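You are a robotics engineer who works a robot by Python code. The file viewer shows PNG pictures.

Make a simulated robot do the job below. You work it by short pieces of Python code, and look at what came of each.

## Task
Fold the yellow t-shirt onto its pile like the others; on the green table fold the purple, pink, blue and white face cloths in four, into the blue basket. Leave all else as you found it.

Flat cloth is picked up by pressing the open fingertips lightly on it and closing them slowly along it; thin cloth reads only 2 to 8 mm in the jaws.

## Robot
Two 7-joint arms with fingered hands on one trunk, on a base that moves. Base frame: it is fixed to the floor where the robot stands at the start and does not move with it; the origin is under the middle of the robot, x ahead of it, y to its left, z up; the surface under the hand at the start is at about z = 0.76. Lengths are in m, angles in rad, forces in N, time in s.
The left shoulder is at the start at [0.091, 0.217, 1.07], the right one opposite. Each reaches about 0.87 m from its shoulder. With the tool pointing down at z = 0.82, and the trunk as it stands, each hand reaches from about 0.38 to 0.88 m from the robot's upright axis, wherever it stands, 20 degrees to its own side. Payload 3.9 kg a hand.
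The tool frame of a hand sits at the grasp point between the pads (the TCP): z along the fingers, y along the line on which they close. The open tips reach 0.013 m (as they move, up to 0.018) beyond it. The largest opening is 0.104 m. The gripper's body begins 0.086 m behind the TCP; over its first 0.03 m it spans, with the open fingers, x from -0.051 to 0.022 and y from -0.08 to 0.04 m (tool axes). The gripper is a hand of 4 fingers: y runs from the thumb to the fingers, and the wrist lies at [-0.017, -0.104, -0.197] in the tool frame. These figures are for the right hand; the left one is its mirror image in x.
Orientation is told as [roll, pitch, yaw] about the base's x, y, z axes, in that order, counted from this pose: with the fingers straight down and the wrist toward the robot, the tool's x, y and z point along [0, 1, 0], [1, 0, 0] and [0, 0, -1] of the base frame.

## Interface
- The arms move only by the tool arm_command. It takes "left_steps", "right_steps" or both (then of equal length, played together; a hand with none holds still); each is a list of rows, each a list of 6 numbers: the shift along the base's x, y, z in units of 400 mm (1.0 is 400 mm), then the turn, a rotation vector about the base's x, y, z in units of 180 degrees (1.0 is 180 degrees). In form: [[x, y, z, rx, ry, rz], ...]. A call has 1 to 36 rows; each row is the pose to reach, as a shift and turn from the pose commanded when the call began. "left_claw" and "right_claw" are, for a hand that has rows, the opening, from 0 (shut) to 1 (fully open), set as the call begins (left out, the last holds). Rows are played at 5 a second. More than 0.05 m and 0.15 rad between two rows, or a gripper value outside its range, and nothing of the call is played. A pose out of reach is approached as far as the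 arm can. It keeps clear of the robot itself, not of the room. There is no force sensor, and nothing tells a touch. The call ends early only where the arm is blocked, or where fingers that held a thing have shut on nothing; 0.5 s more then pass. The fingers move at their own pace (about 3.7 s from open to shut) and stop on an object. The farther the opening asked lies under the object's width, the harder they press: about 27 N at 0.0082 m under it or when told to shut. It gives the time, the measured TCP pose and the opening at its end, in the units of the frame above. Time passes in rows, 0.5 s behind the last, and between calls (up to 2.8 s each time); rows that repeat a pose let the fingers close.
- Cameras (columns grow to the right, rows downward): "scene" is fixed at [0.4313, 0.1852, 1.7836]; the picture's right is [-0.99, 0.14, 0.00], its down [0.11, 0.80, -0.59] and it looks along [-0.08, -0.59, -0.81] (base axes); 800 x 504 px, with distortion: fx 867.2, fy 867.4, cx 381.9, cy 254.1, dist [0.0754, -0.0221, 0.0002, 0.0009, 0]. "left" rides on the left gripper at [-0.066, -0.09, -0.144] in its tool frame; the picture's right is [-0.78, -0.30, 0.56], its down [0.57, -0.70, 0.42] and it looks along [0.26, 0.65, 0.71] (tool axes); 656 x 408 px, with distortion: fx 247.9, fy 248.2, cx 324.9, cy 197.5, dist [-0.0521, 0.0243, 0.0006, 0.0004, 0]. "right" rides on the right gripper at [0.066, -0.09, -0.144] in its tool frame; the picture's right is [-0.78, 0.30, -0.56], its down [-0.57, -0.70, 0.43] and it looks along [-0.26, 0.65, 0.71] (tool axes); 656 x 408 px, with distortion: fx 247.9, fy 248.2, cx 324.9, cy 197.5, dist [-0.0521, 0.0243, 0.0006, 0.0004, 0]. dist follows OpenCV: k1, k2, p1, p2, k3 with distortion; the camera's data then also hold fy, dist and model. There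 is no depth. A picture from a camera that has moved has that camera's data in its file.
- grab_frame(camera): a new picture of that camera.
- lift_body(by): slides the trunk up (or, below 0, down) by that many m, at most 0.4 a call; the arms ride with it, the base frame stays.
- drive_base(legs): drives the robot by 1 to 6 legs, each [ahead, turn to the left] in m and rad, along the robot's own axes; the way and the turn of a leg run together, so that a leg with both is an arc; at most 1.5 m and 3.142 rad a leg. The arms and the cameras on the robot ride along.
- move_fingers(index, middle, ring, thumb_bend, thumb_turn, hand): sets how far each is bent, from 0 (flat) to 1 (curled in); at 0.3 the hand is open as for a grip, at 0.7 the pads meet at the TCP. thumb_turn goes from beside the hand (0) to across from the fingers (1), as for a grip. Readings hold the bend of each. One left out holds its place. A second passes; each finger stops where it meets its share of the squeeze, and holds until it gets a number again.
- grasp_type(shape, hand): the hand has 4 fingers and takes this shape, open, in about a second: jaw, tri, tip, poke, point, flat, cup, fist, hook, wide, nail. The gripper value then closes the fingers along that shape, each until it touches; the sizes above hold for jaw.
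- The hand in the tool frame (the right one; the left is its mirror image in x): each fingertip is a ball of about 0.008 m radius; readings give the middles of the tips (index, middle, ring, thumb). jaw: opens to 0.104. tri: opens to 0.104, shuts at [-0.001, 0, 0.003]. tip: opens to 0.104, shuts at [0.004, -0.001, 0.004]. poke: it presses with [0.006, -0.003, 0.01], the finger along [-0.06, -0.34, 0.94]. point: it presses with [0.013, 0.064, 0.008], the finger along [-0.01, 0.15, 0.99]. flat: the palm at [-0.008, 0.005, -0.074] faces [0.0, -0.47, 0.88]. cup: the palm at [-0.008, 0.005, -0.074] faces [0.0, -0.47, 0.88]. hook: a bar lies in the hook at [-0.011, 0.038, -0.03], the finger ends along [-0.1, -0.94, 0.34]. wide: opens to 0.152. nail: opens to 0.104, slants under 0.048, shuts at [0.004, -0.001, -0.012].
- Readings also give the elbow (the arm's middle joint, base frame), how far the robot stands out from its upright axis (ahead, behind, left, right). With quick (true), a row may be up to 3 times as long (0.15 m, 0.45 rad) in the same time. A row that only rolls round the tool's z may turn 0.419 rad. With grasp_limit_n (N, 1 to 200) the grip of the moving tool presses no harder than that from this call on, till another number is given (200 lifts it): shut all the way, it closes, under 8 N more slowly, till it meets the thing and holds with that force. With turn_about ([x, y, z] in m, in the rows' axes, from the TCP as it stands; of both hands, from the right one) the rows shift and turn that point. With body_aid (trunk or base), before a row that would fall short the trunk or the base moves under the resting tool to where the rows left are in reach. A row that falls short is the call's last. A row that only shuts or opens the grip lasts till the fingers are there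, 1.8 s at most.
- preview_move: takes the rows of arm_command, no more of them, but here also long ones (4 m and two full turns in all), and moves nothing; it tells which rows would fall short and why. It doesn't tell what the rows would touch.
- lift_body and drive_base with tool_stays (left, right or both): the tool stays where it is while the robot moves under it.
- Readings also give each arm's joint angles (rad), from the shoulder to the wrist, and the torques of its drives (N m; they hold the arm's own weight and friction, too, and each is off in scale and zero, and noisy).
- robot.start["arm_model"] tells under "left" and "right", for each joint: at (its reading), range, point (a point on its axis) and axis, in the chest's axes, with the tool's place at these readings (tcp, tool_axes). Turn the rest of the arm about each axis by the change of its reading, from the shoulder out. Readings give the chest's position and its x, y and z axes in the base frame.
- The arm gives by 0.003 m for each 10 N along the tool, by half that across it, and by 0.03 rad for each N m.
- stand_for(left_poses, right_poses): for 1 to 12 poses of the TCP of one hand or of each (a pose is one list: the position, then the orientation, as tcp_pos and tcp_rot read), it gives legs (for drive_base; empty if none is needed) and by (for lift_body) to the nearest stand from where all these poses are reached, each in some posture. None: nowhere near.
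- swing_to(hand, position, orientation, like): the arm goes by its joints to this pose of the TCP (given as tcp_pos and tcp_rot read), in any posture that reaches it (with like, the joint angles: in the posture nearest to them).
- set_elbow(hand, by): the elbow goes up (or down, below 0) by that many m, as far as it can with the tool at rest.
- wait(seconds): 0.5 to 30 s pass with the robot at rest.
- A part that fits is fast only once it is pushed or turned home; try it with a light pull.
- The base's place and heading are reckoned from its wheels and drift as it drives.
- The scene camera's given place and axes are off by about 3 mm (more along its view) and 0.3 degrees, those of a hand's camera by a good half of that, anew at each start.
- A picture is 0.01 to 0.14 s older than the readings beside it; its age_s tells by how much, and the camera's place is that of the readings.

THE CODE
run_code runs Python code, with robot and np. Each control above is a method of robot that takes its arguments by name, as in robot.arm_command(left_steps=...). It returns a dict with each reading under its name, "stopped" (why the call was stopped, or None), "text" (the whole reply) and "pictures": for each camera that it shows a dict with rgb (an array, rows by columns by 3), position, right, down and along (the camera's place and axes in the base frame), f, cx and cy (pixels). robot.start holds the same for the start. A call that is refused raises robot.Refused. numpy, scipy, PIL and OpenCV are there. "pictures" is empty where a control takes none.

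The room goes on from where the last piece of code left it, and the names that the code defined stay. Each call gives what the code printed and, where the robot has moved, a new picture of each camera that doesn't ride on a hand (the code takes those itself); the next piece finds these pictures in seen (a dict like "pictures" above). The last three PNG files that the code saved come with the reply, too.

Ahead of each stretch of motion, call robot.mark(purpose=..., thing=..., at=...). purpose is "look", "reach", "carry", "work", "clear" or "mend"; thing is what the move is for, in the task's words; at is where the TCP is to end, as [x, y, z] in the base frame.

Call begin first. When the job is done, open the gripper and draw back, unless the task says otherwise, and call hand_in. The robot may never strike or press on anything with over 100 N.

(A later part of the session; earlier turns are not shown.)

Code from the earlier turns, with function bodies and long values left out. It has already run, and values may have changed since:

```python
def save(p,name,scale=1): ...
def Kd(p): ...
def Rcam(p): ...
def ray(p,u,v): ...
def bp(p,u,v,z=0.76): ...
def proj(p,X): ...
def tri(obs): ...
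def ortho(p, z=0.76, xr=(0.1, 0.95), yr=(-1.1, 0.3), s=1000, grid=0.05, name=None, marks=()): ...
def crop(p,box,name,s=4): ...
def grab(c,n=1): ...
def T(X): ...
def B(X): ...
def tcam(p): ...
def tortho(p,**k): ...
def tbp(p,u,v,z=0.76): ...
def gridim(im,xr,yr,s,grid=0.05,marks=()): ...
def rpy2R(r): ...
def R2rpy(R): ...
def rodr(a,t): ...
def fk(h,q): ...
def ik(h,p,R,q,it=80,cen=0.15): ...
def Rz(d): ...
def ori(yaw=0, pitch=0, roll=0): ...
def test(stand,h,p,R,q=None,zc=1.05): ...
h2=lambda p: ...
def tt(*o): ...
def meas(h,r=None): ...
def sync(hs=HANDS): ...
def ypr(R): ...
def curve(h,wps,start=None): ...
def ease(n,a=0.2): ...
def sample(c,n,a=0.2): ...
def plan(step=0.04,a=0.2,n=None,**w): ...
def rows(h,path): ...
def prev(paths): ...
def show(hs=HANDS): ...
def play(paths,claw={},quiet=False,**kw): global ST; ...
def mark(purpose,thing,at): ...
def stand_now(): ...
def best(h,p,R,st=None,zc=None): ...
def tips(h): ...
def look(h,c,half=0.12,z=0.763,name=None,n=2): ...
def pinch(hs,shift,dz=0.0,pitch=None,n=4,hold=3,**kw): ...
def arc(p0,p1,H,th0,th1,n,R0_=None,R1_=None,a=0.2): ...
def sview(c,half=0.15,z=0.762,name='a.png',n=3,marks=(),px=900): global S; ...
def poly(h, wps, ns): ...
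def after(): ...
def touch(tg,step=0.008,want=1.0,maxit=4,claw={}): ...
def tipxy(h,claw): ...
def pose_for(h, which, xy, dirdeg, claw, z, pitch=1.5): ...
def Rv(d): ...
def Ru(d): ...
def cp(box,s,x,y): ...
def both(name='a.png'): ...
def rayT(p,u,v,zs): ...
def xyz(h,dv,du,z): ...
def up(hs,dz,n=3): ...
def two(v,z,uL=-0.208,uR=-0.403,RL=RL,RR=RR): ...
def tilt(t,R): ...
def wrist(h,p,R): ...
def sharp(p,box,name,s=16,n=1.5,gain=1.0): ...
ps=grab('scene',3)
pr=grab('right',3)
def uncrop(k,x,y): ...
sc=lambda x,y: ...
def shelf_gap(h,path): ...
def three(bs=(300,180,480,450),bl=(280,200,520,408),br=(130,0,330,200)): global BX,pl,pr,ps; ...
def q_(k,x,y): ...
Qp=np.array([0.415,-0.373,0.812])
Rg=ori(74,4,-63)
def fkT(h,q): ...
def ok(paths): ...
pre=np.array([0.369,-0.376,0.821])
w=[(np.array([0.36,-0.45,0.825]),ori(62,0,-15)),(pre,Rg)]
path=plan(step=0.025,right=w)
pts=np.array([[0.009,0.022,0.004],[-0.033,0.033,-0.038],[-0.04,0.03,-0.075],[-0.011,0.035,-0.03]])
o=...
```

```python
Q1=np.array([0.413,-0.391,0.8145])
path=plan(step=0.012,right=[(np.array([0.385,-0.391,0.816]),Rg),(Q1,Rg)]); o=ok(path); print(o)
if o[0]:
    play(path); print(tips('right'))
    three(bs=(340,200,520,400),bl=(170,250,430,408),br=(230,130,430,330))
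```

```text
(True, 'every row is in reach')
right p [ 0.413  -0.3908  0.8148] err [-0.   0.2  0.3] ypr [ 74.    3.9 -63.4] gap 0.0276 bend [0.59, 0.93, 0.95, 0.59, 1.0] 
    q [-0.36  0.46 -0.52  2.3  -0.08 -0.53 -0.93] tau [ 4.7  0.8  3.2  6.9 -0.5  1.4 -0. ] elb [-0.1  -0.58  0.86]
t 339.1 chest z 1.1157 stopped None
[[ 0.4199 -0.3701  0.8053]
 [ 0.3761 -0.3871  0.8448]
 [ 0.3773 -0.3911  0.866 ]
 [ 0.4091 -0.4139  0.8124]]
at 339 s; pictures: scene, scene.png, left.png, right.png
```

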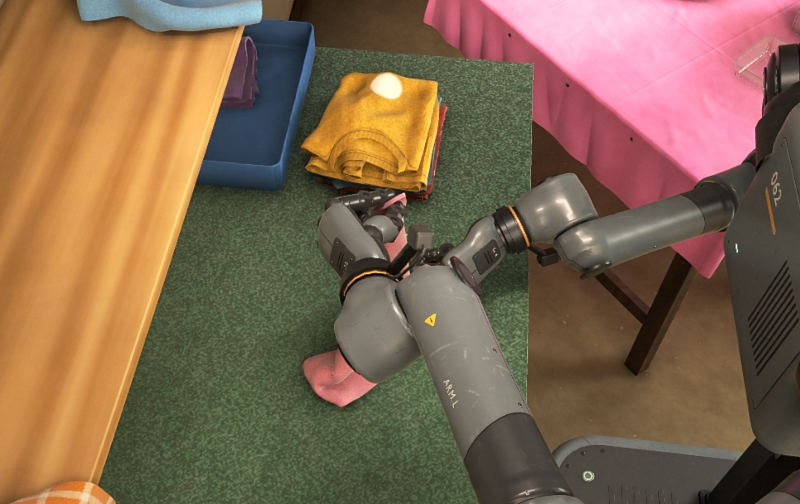

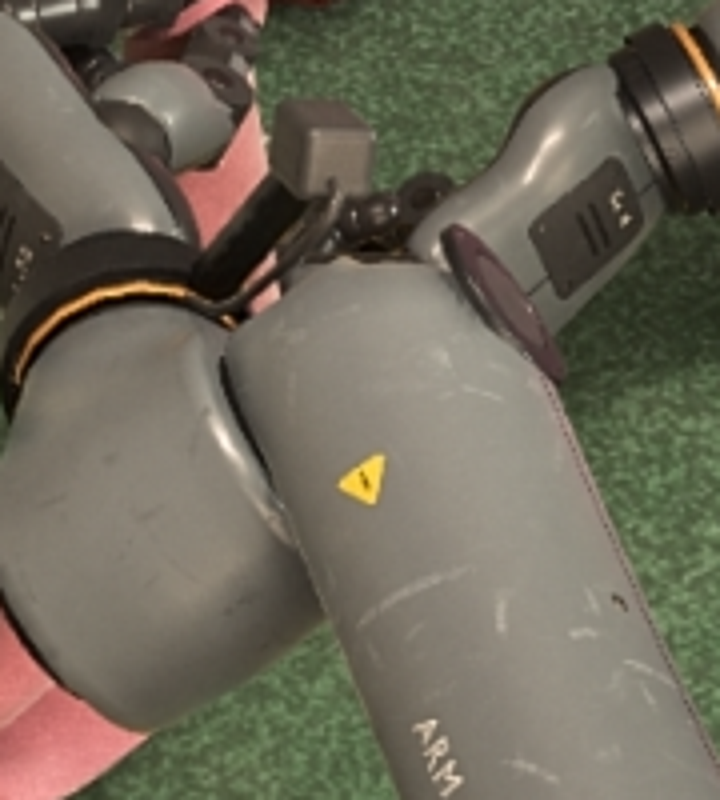

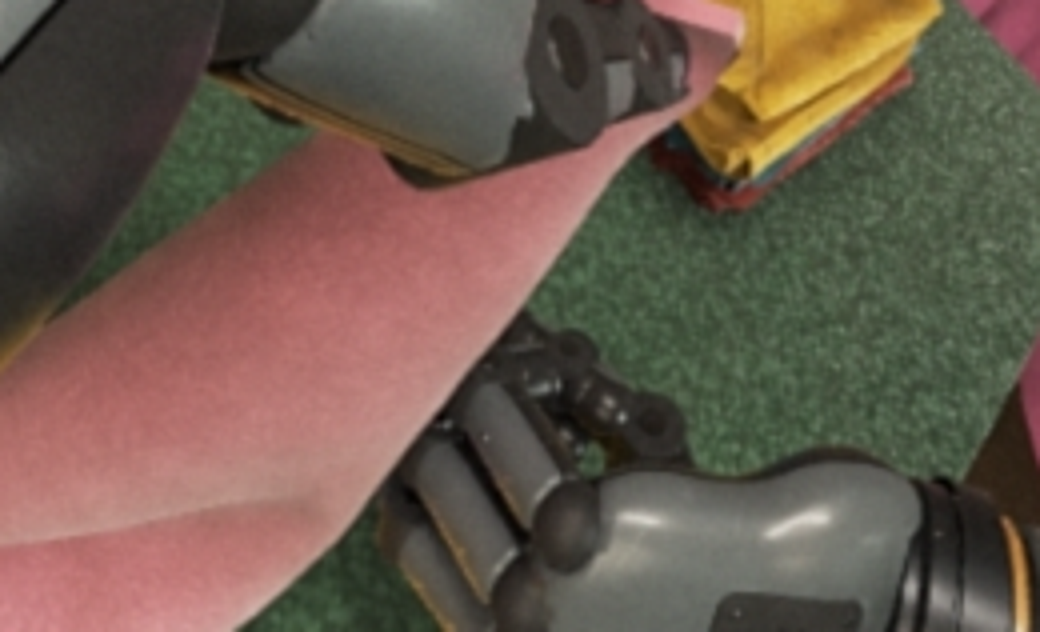

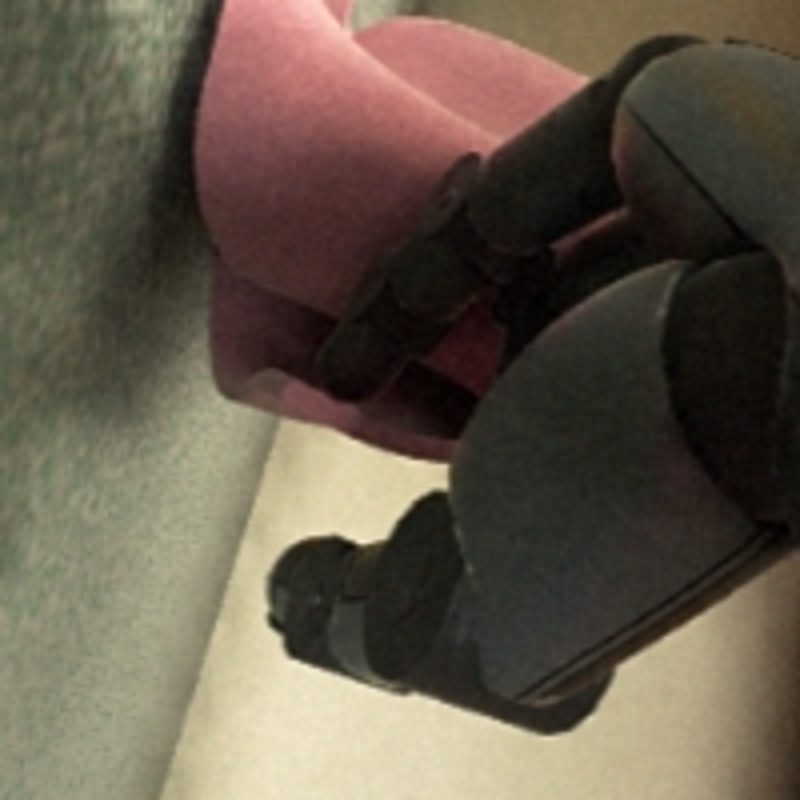

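```python
pr1=grab('right',3); sharp(pr1,(275,185,360,260),'a.png',12,n=0.5)
o=T(pr1['position']); print(o)
for q in ((283,378),(235,395),(445,450)):
    d=tbp(pr1,*cp(BX['r'],4,*q),0.0)-o
    print(q,[(o+d*(v-o[0])/d[0]).round(3).tolist() for v in (0.40,0.415,0.43,0.445)])
print((proj(pr1,B(tips('right')))-[275,185])*12+6)
```

```text
[ 0.2361 -0.4341  0.814 ]
(283, 378) [[0.4, -0.383, 0.796], [0.415, -0.378, 0.795], [0.43, -0.374, 0.793], [0.445, -0.369, 0.791]]
(235, 395) [[0.4, -0.388, 0.789], [0.415, -0.384, 0.787], [0.43, -0.38, 0.785], [0.445, -0.376, 0.783]]
(445, 450) [[0.4, -0.387, 0.826], [0.415, -0.383, 0.827], [0.43, -0.379, 0.828], [0.445, -0.374, 0.83]]
[[ 505.8693  431.3325]
 [1229.1991  675.7565]
 [1626.304   877.3184]
 [ 420.2046 1112.9943]]
at 339 s; pictures: a.png
```

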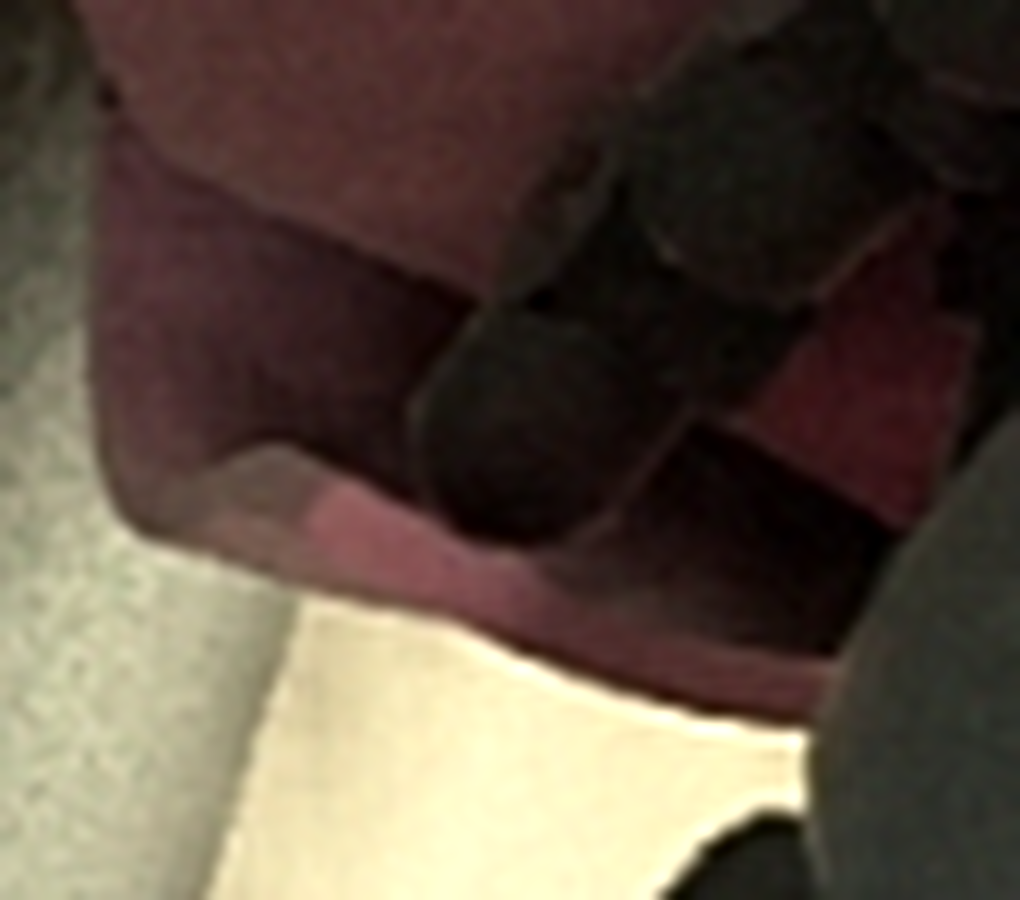

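```python
Q2=Q1+[-0.001,0.008,0.001]
play({'right':poly('right',[(Q2,Rg)],[3])}); print(tips('right'))
pr1=grab('right',1); sharp(pr1,(275,185,360,260),'a.png',12,n=0.5); pl=grab('left'); crop(pl,(170,250,430,408),'left.png',4)
```

```text
right p [ 0.4117 -0.383   0.8158] err [-0.3  0.   0.3] ypr [ 74.    3.9 -63.4] gap 0.0276 bend [0.59, 0.93, 0.95, 0.59, 1.0] 
    q [-0.35  0.43 -0.54  2.3  -0.1  -0.54 -0.93] tau [ 4.9  0.6  2.6  7.4 -0.6  1.2 -0. ] elb [-0.1  -0.58  0.86]
t 340.3 chest z 1.1157 stopped None
[[ 0.4187 -0.3623  0.8063]
 [ 0.3748 -0.3793  0.8458]
 [ 0.376  -0.3832  0.867 ]
 [ 0.4078 -0.4061  0.8134]]
at 340 s; pictures: scene, a.png, left.png
```

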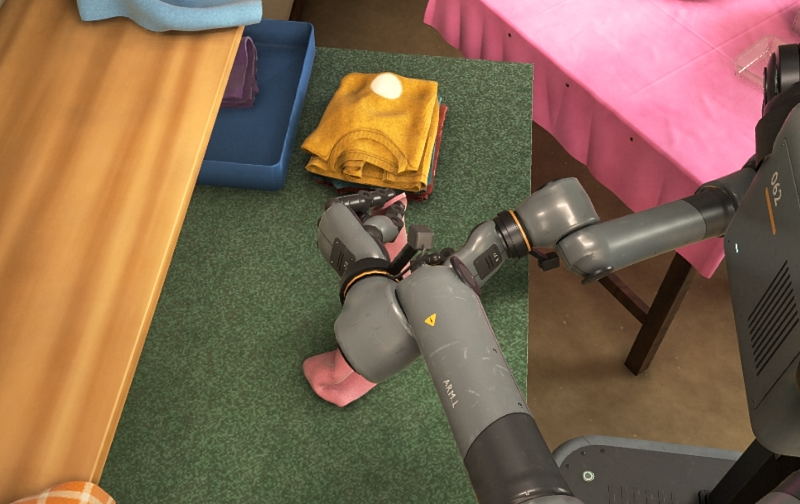

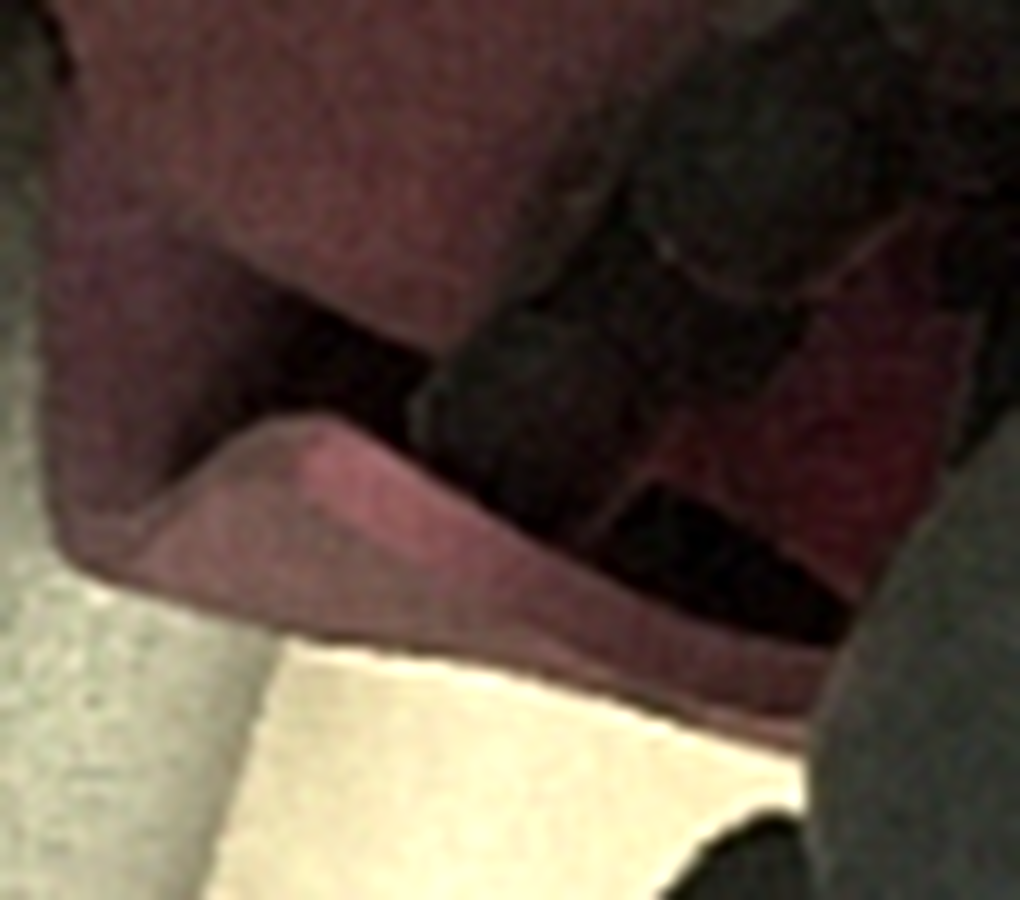

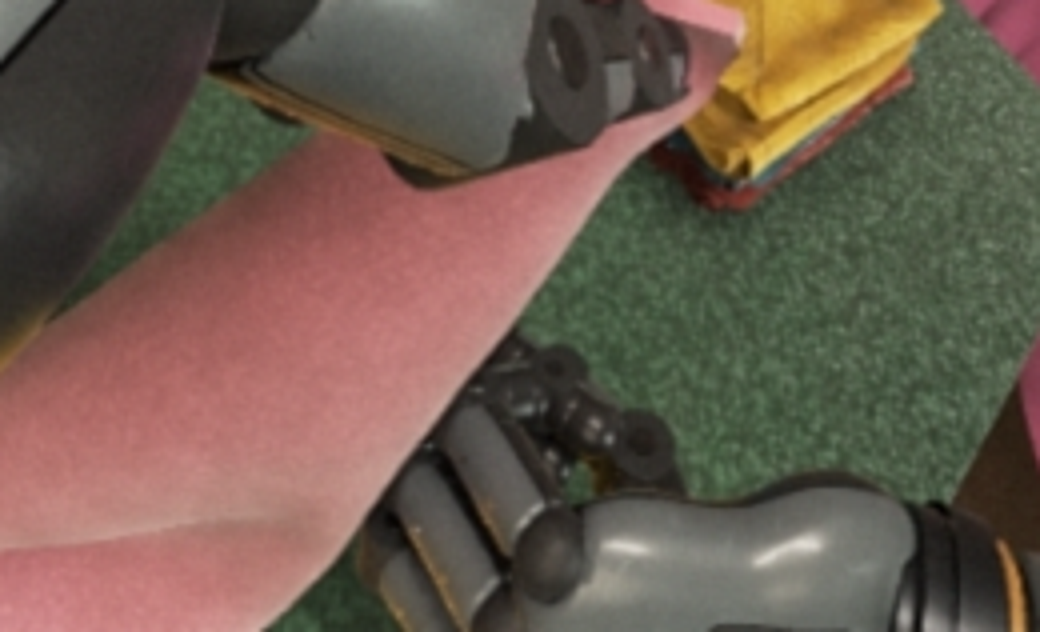

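```python
Q3=Q2+[0.012,0.003,-0.001]; Q4=Q3+[0.002,0.005,-0.002]
play({'right':poly('right',[(Q3,Rg)],[3])},quiet=True)
pr1=grab('right',1); sharp(pr1,(275,185,360,260),'a.png',12,n=0.5)
play({'right':poly('right',[(Q4,Rg),(Q4,Rg)],[3,3])},claw={'right':0.0},grasp_limit_n=10); print(tips('right'))
pr1=grab('right',1); sharp(pr1,(275,195,360,285),'b.png',11,n=0.5)
```

```text
right p [ 0.426  -0.3748  0.8136] err [-0.   0.2  1.1] ypr [ 74.    3.9 -63.4] gap 0.0 bend [0.67, 0.93, 0.95, 0.7, 1.0] 
    q [-0.3   0.39 -0.55  2.26 -0.09 -0.56 -0.94] tau [ 4.8  0.2  2.6  7.  -0.6  1.3 -0.1] elb [-0.08 -0.57  0.85]
t 343.6 chest z 1.1161 stopped None
[[ 0.4288 -0.3689  0.805 ]
 [ 0.3891 -0.3711  0.8436]
 [ 0.3903 -0.375   0.8648]
 [ 0.4259 -0.3855  0.8117]]
at 344 s; pictures: scene, a.png, b.png
```

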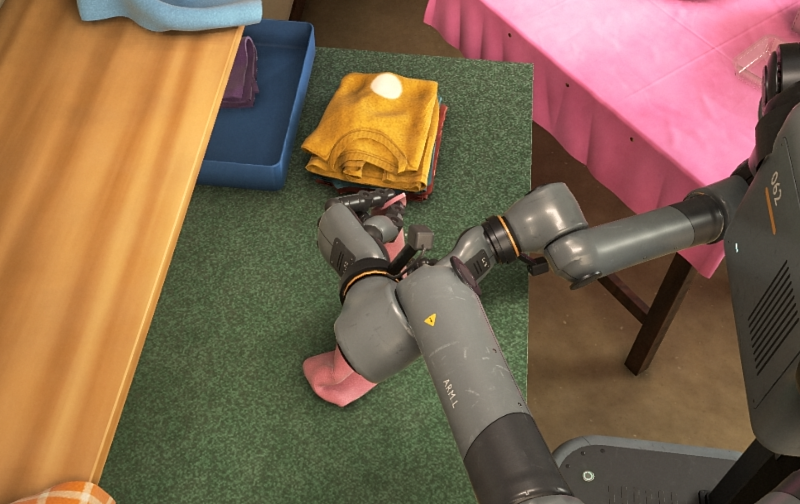

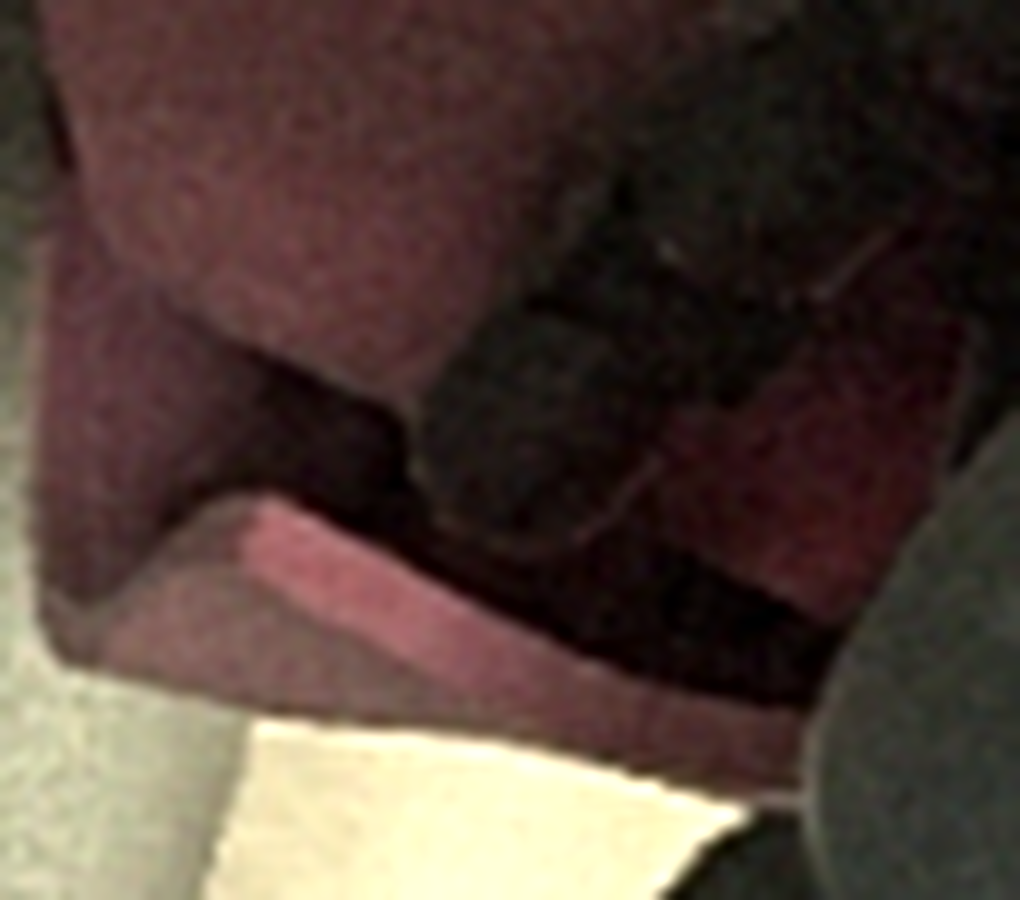

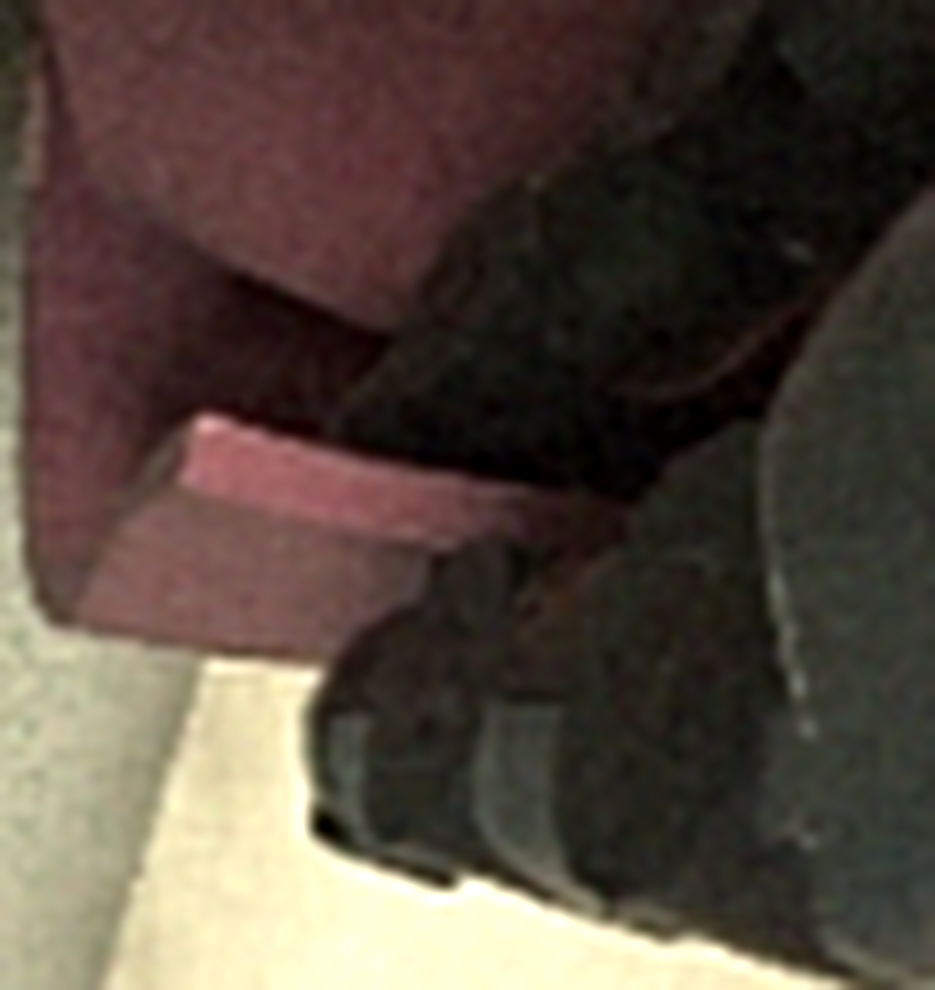

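```python
Lf=np.array([0.41,-0.207,1.05]); Rf=np.array([0.41,-0.422,1.05])
path=plan(step=0.03,left=[(np.array([0.425,-0.275,1.03]),ori(-55,0,-32)),(Lf,ori(-85,0,0))],right=[(np.array([0.425,-0.42,0.905]),ori(80,2,-30)),(Rf,ori(85,0,0))])
print([round(float(np.linalg.norm(a[0]-b[0])),3) for a,b in zip(path['left'],path['right'])])
o=ok(path); print(o)
if o[0]:
    mark('work','pink face cloth',Rf)
    play(path)
    both()
```

```text
[0.219, 0.217, 0.215, 0.212, 0.208, 0.205, 0.202, 0.2, 0.198, 0.196, 0.194, 0.192, 0.191, 0.192, 0.193, 0.196, 0.2, 0.205, 0.209, 0.213, 0.215]
(True, 'every row is in reach')
left p [ 0.4085 -0.2066  1.0502] err [-1.5  0.4  0.2] ypr [-85.    0.1   0.1] gap 0.0 bend [0.69, 1.0, 1.0, 0.7, 1.0] 
    q [ 1.55  1.26 -1.12  2.05  2.12 -1.08 -0.37] tau [ 9.8  3.2  6.4 -2.4 -0.8  0.8  0.1] elb [0.2  0.17 1.21]
right p [ 0.41   -0.4215  1.0508] err [-0.   0.5  0.8] ypr [85.3 -0.  -0.2] gap 0.0 bend [0.69, 1.0, 1.0, 0.7, 1.0] 
    q [ 0.77  0.95 -0.12  2.02  1.8  -1.75 -0.43] tau [14.2  4.9  8.8  0.8 -0.2  0.9 -0.1] elb [ 0.18 -0.68  1.03]
t 348.4 chest z 1.1157 stopped None
at 350 s; pictures: scene, a.png
```

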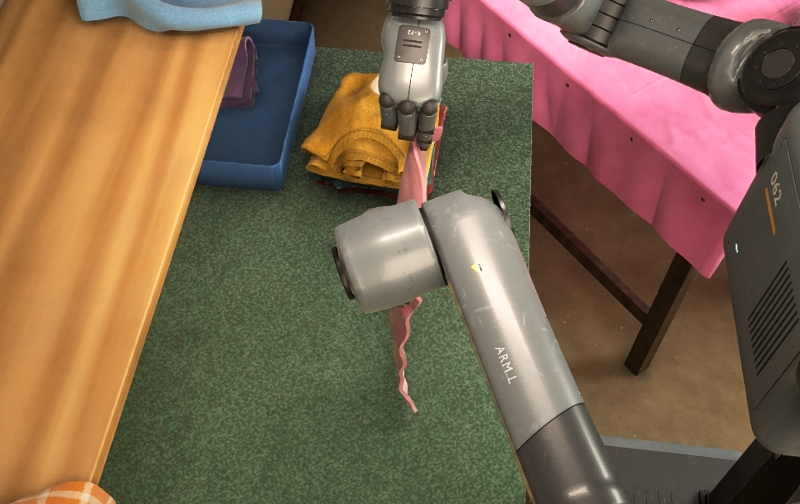

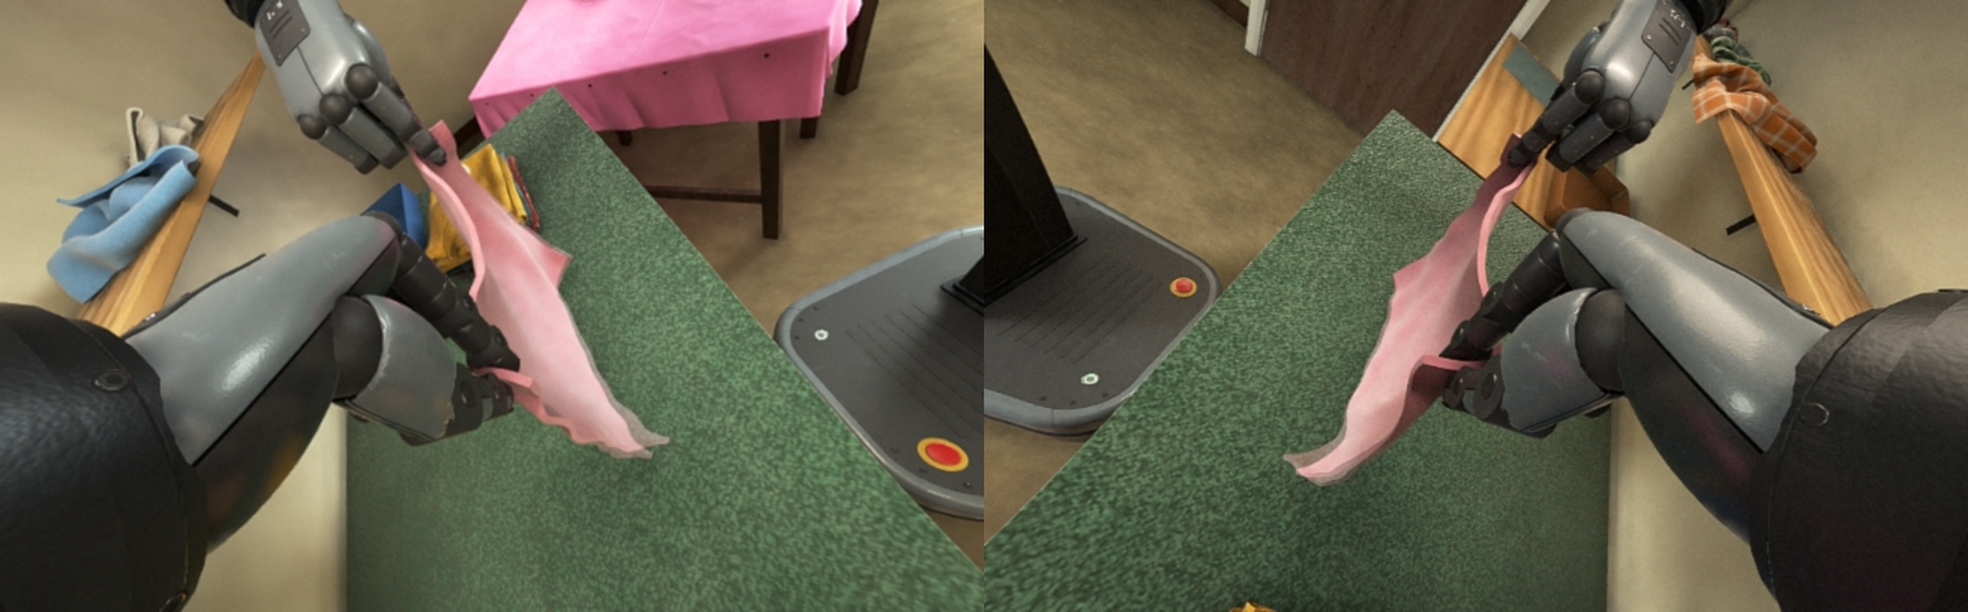

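```python
three(bs=(360,280,460,430),bl=(250,60,480,330),br=(180,60,410,330))
print('BL',tt((pl,440,298),(pr,273,182),(ps,416,412)))
print('BR',tt((pl,380,171),(pr,204,306)))
print(tips('left'),tips('right'))
```

```text
BL (array([ 0.3894, -0.1973,  0.7958]), array([0.0024, 0.0072, 0.006 ]))
BR (array([ 0.3831, -0.4474,  0.8017]), array([0.0046, 0.0046]))
[[ 0.4019 -0.2099  1.0463]
 [ 0.419  -0.2035  1.1072]
 [ 0.4377 -0.1993  1.115 ]
 [ 0.4111 -0.1958  1.0477]] [[ 0.4037 -0.4168  1.0467]
 [ 0.4206 -0.4247  1.1085]
 [ 0.4382 -0.4282  1.1152]
 [ 0.4105 -0.4308  1.0479]]
at 352 s; pictures: scene.png, left.png, right.png
```

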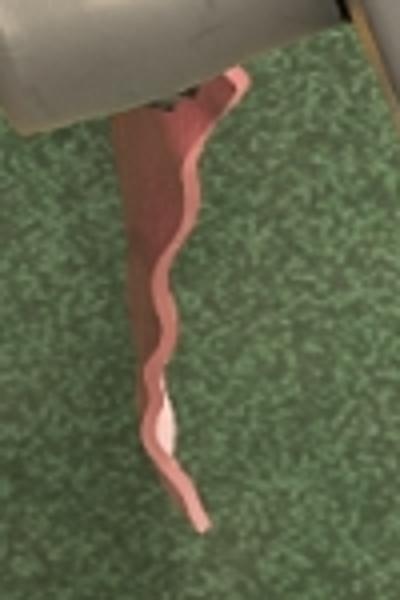

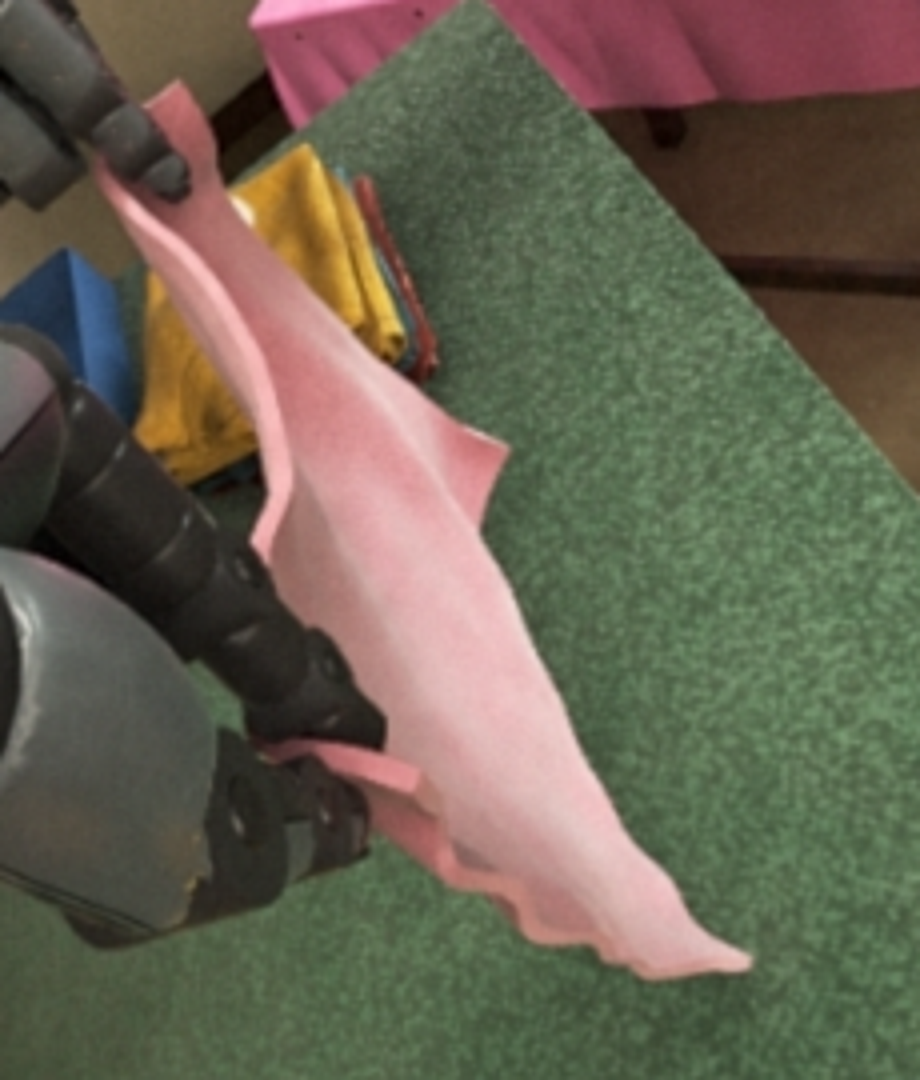

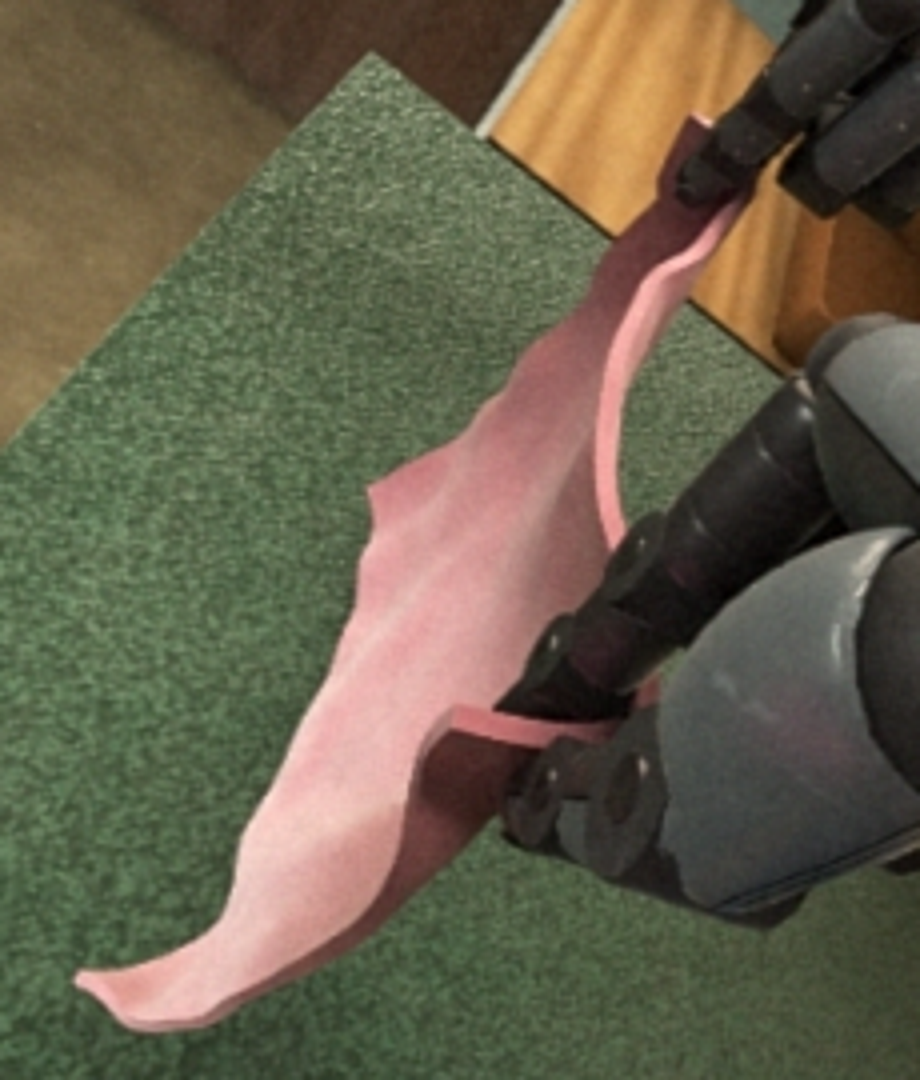

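```python
def pair(v,z,lean,uL=-0.205,uR=-0.424,yl=-85,yr=85): return (np.array([v,uL,z]),ori(yl,0,lean)),(np.array([v,uR,z]),ori(yr,0,-lean))
w=[pair(0.422,1.012,0),pair(0.495,0.935,4),pair(0.578,0.858,10)]
path=plan(step=0.02,left=[a[0] for a in w],right=[a[1] for a in w])
print(shelf_gap('left',path['left']).min(),shelf_gap('right',path['right']).min())
o=ok(path); print(o)
if o[0]:
    mark('work','pink face cloth',w[-1][1][0])
    play(path)
    look('left',(0.47,-0.31),0.18); look('right',(0.47,-0.31),0.18); sview((0.47,-0.31),0.2)
```

```text
0.028 0.028
(True, 'every row is in reach')
left p [ 0.5766 -0.204   0.8579] err [-1.4  1.  -0.1] ypr [-85.   -0.1   9.9] gap 0.0 bend [0.69, 1.0, 1.0, 0.7, 1.0] 
    q [ 1.34  0.84 -1.32  1.46  1.86 -0.84 -0.79] tau [13.6  3.2  7.6 -1.3 -0.6  0.6  0. ] elb [0.27 0.1  1.12]
right p [ 0.5781 -0.4233  0.8584] err [0.1 0.7 0.4] ypr [ 85.2  -0.1 -10.4] gap 0.0 bend [0.69, 1.0, 1.0, 0.7, 1.0] 
    q [ 0.8   0.69 -0.45  1.43  1.4  -1.4  -1.01] tau [18.6  4.8  9.   4.  -0.2  0.8 -0.1] elb [ 0.22 -0.62  0.99]
t 356.0 chest z 1.1143 stopped None
at 356 s; pictures: scene, left.png, right.png, a.png
```

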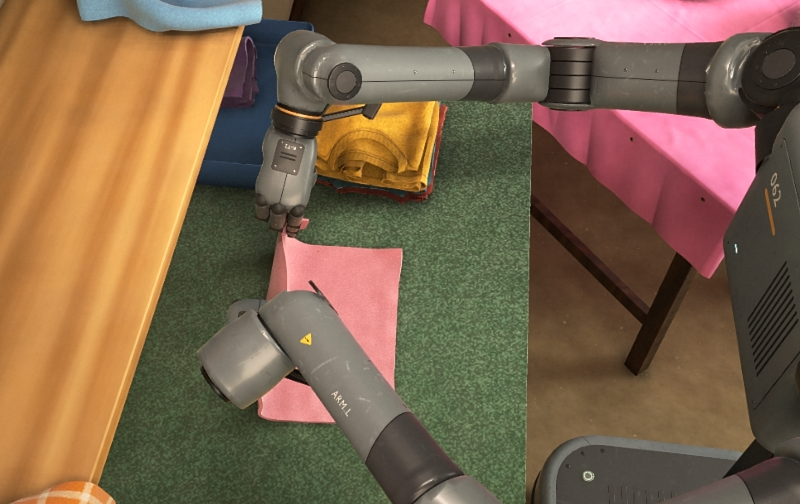

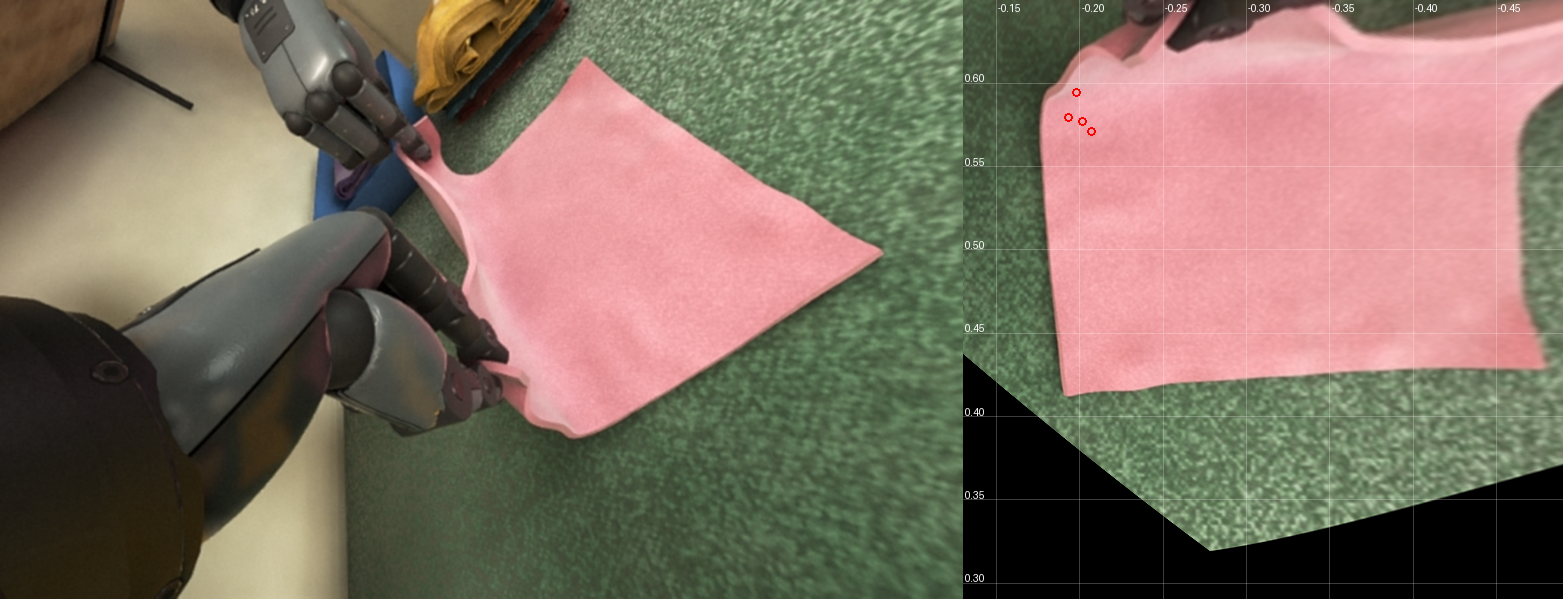

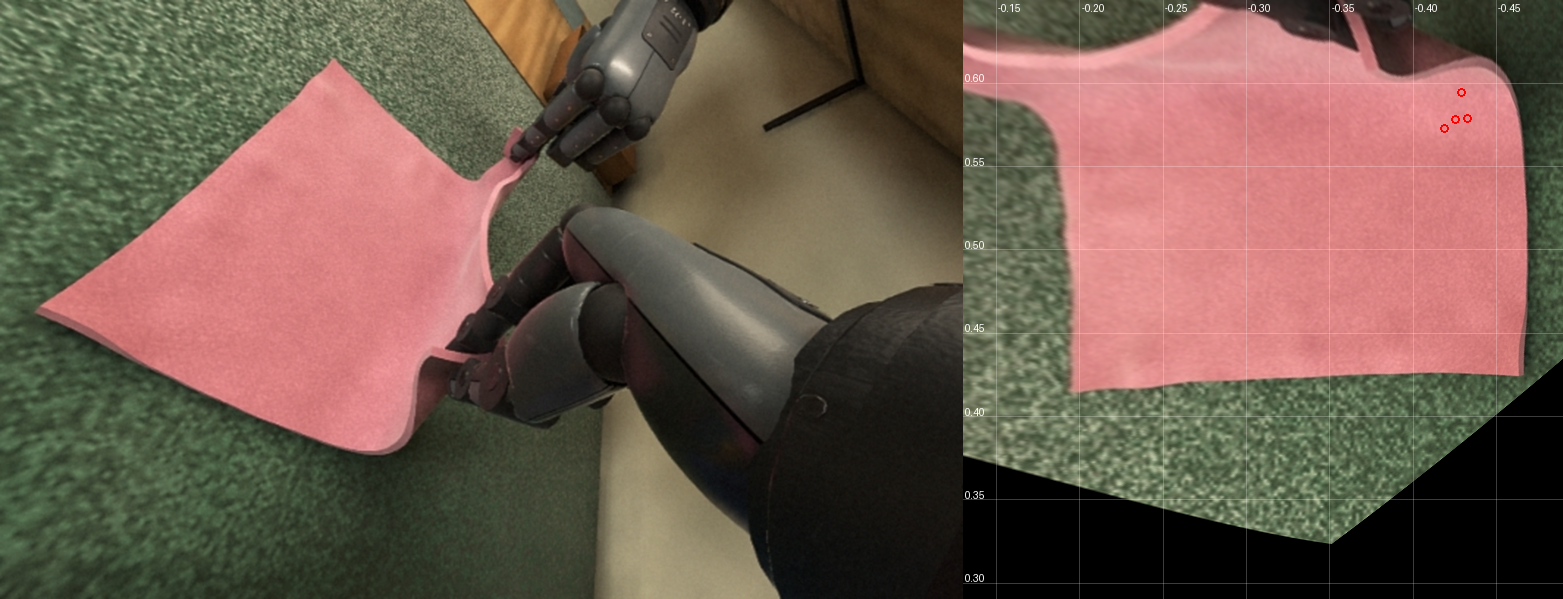

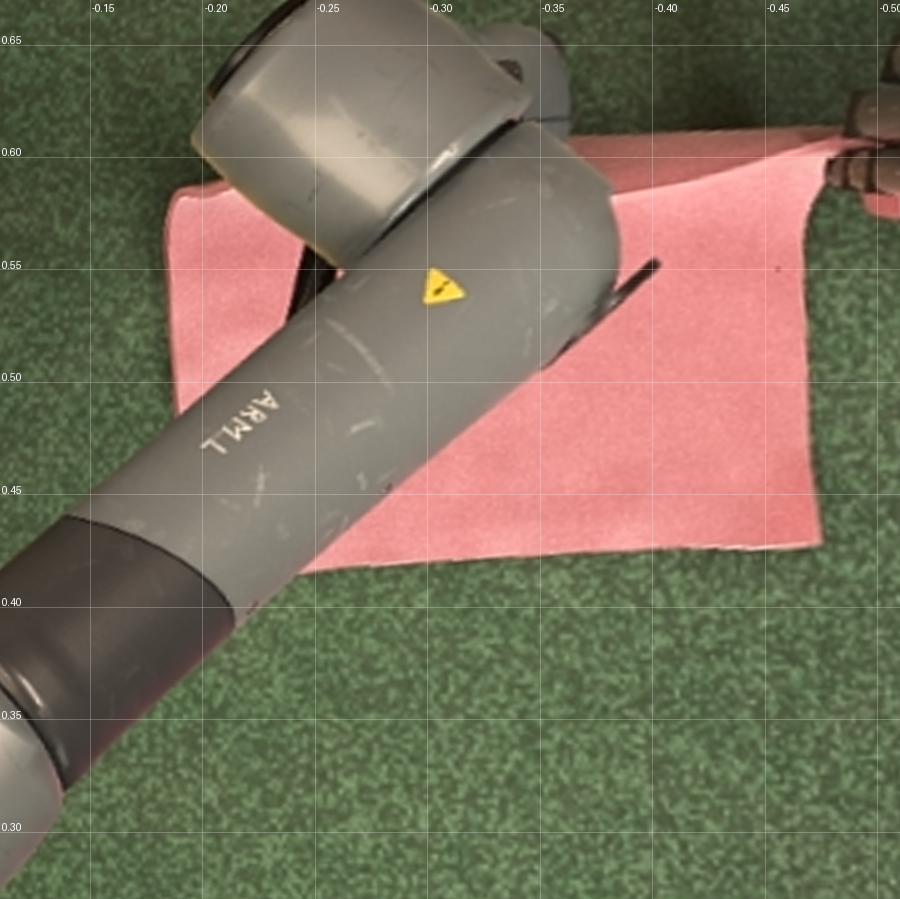

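```python
wl=[(np.array([0.54,-0.209,0.868]),ori(-84,-2,17)),(np.array([0.485,-0.215,0.835]),ori(-83,-6,28)),(np.array([0.436,-0.219,0.795]),ori(-82,-10,38))]
wr=[(np.array([0.543,-0.429,0.868]),ori(86,-2,-17)),(np.array([0.492,-0.437,0.835]),ori(87,-6,-28)),(np.array([0.446,-0.442,0.793]),ori(88,-10,-38))]
path=plan(step=0.018,left=wl,right=wr)
print(shelf_gap('left',path['left']).min(),len(path['left']))
o=ok(path); print(o)
if o[0]:
    mark('work','pink face cloth',wr[-1][0])
    play(path)
    look('left',(0.47,-0.27),0.13); look('right',(0.47,-0.39),0.13); sview((0.47,-0.33),0.2)
```

```text
0.033 12
(True, 'every row is in reach')
left p [ 0.4334 -0.2186  0.7953] err [-2.6  0.4  0.3] ypr [-82.   -9.8  38.1] gap 0.0 bend [0.7, 1.0, 1.0, 0.7, 1.0] 
    q [ 1.05  1.02 -1.57  2.18  0.31 -0.82  0.2 ] tau [ 9.3  2.5  5.4  1.4 -1.6  0.2  0.1] elb [0.22 0.16 1.06]
right p [ 0.4457 -0.442   0.7938] err [-0.3  0.   0.8] ypr [ 88.2 -10.4 -38.3] gap 0.0 bend [0.69, 1.0, 1.0, 0.7, 1.0] 
    q [ 0.09  0.92 -0.44  2.23  0.82 -0.97 -1.01] tau [10.3  4.2  8.3  4.  -0.6  1.  -0.1] elb [ 0.04 -0.7   0.94]
t 359.0 chest z 1.1162 stopped None
at 359 s; pictures: scene, left.png, right.png, a.png
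```

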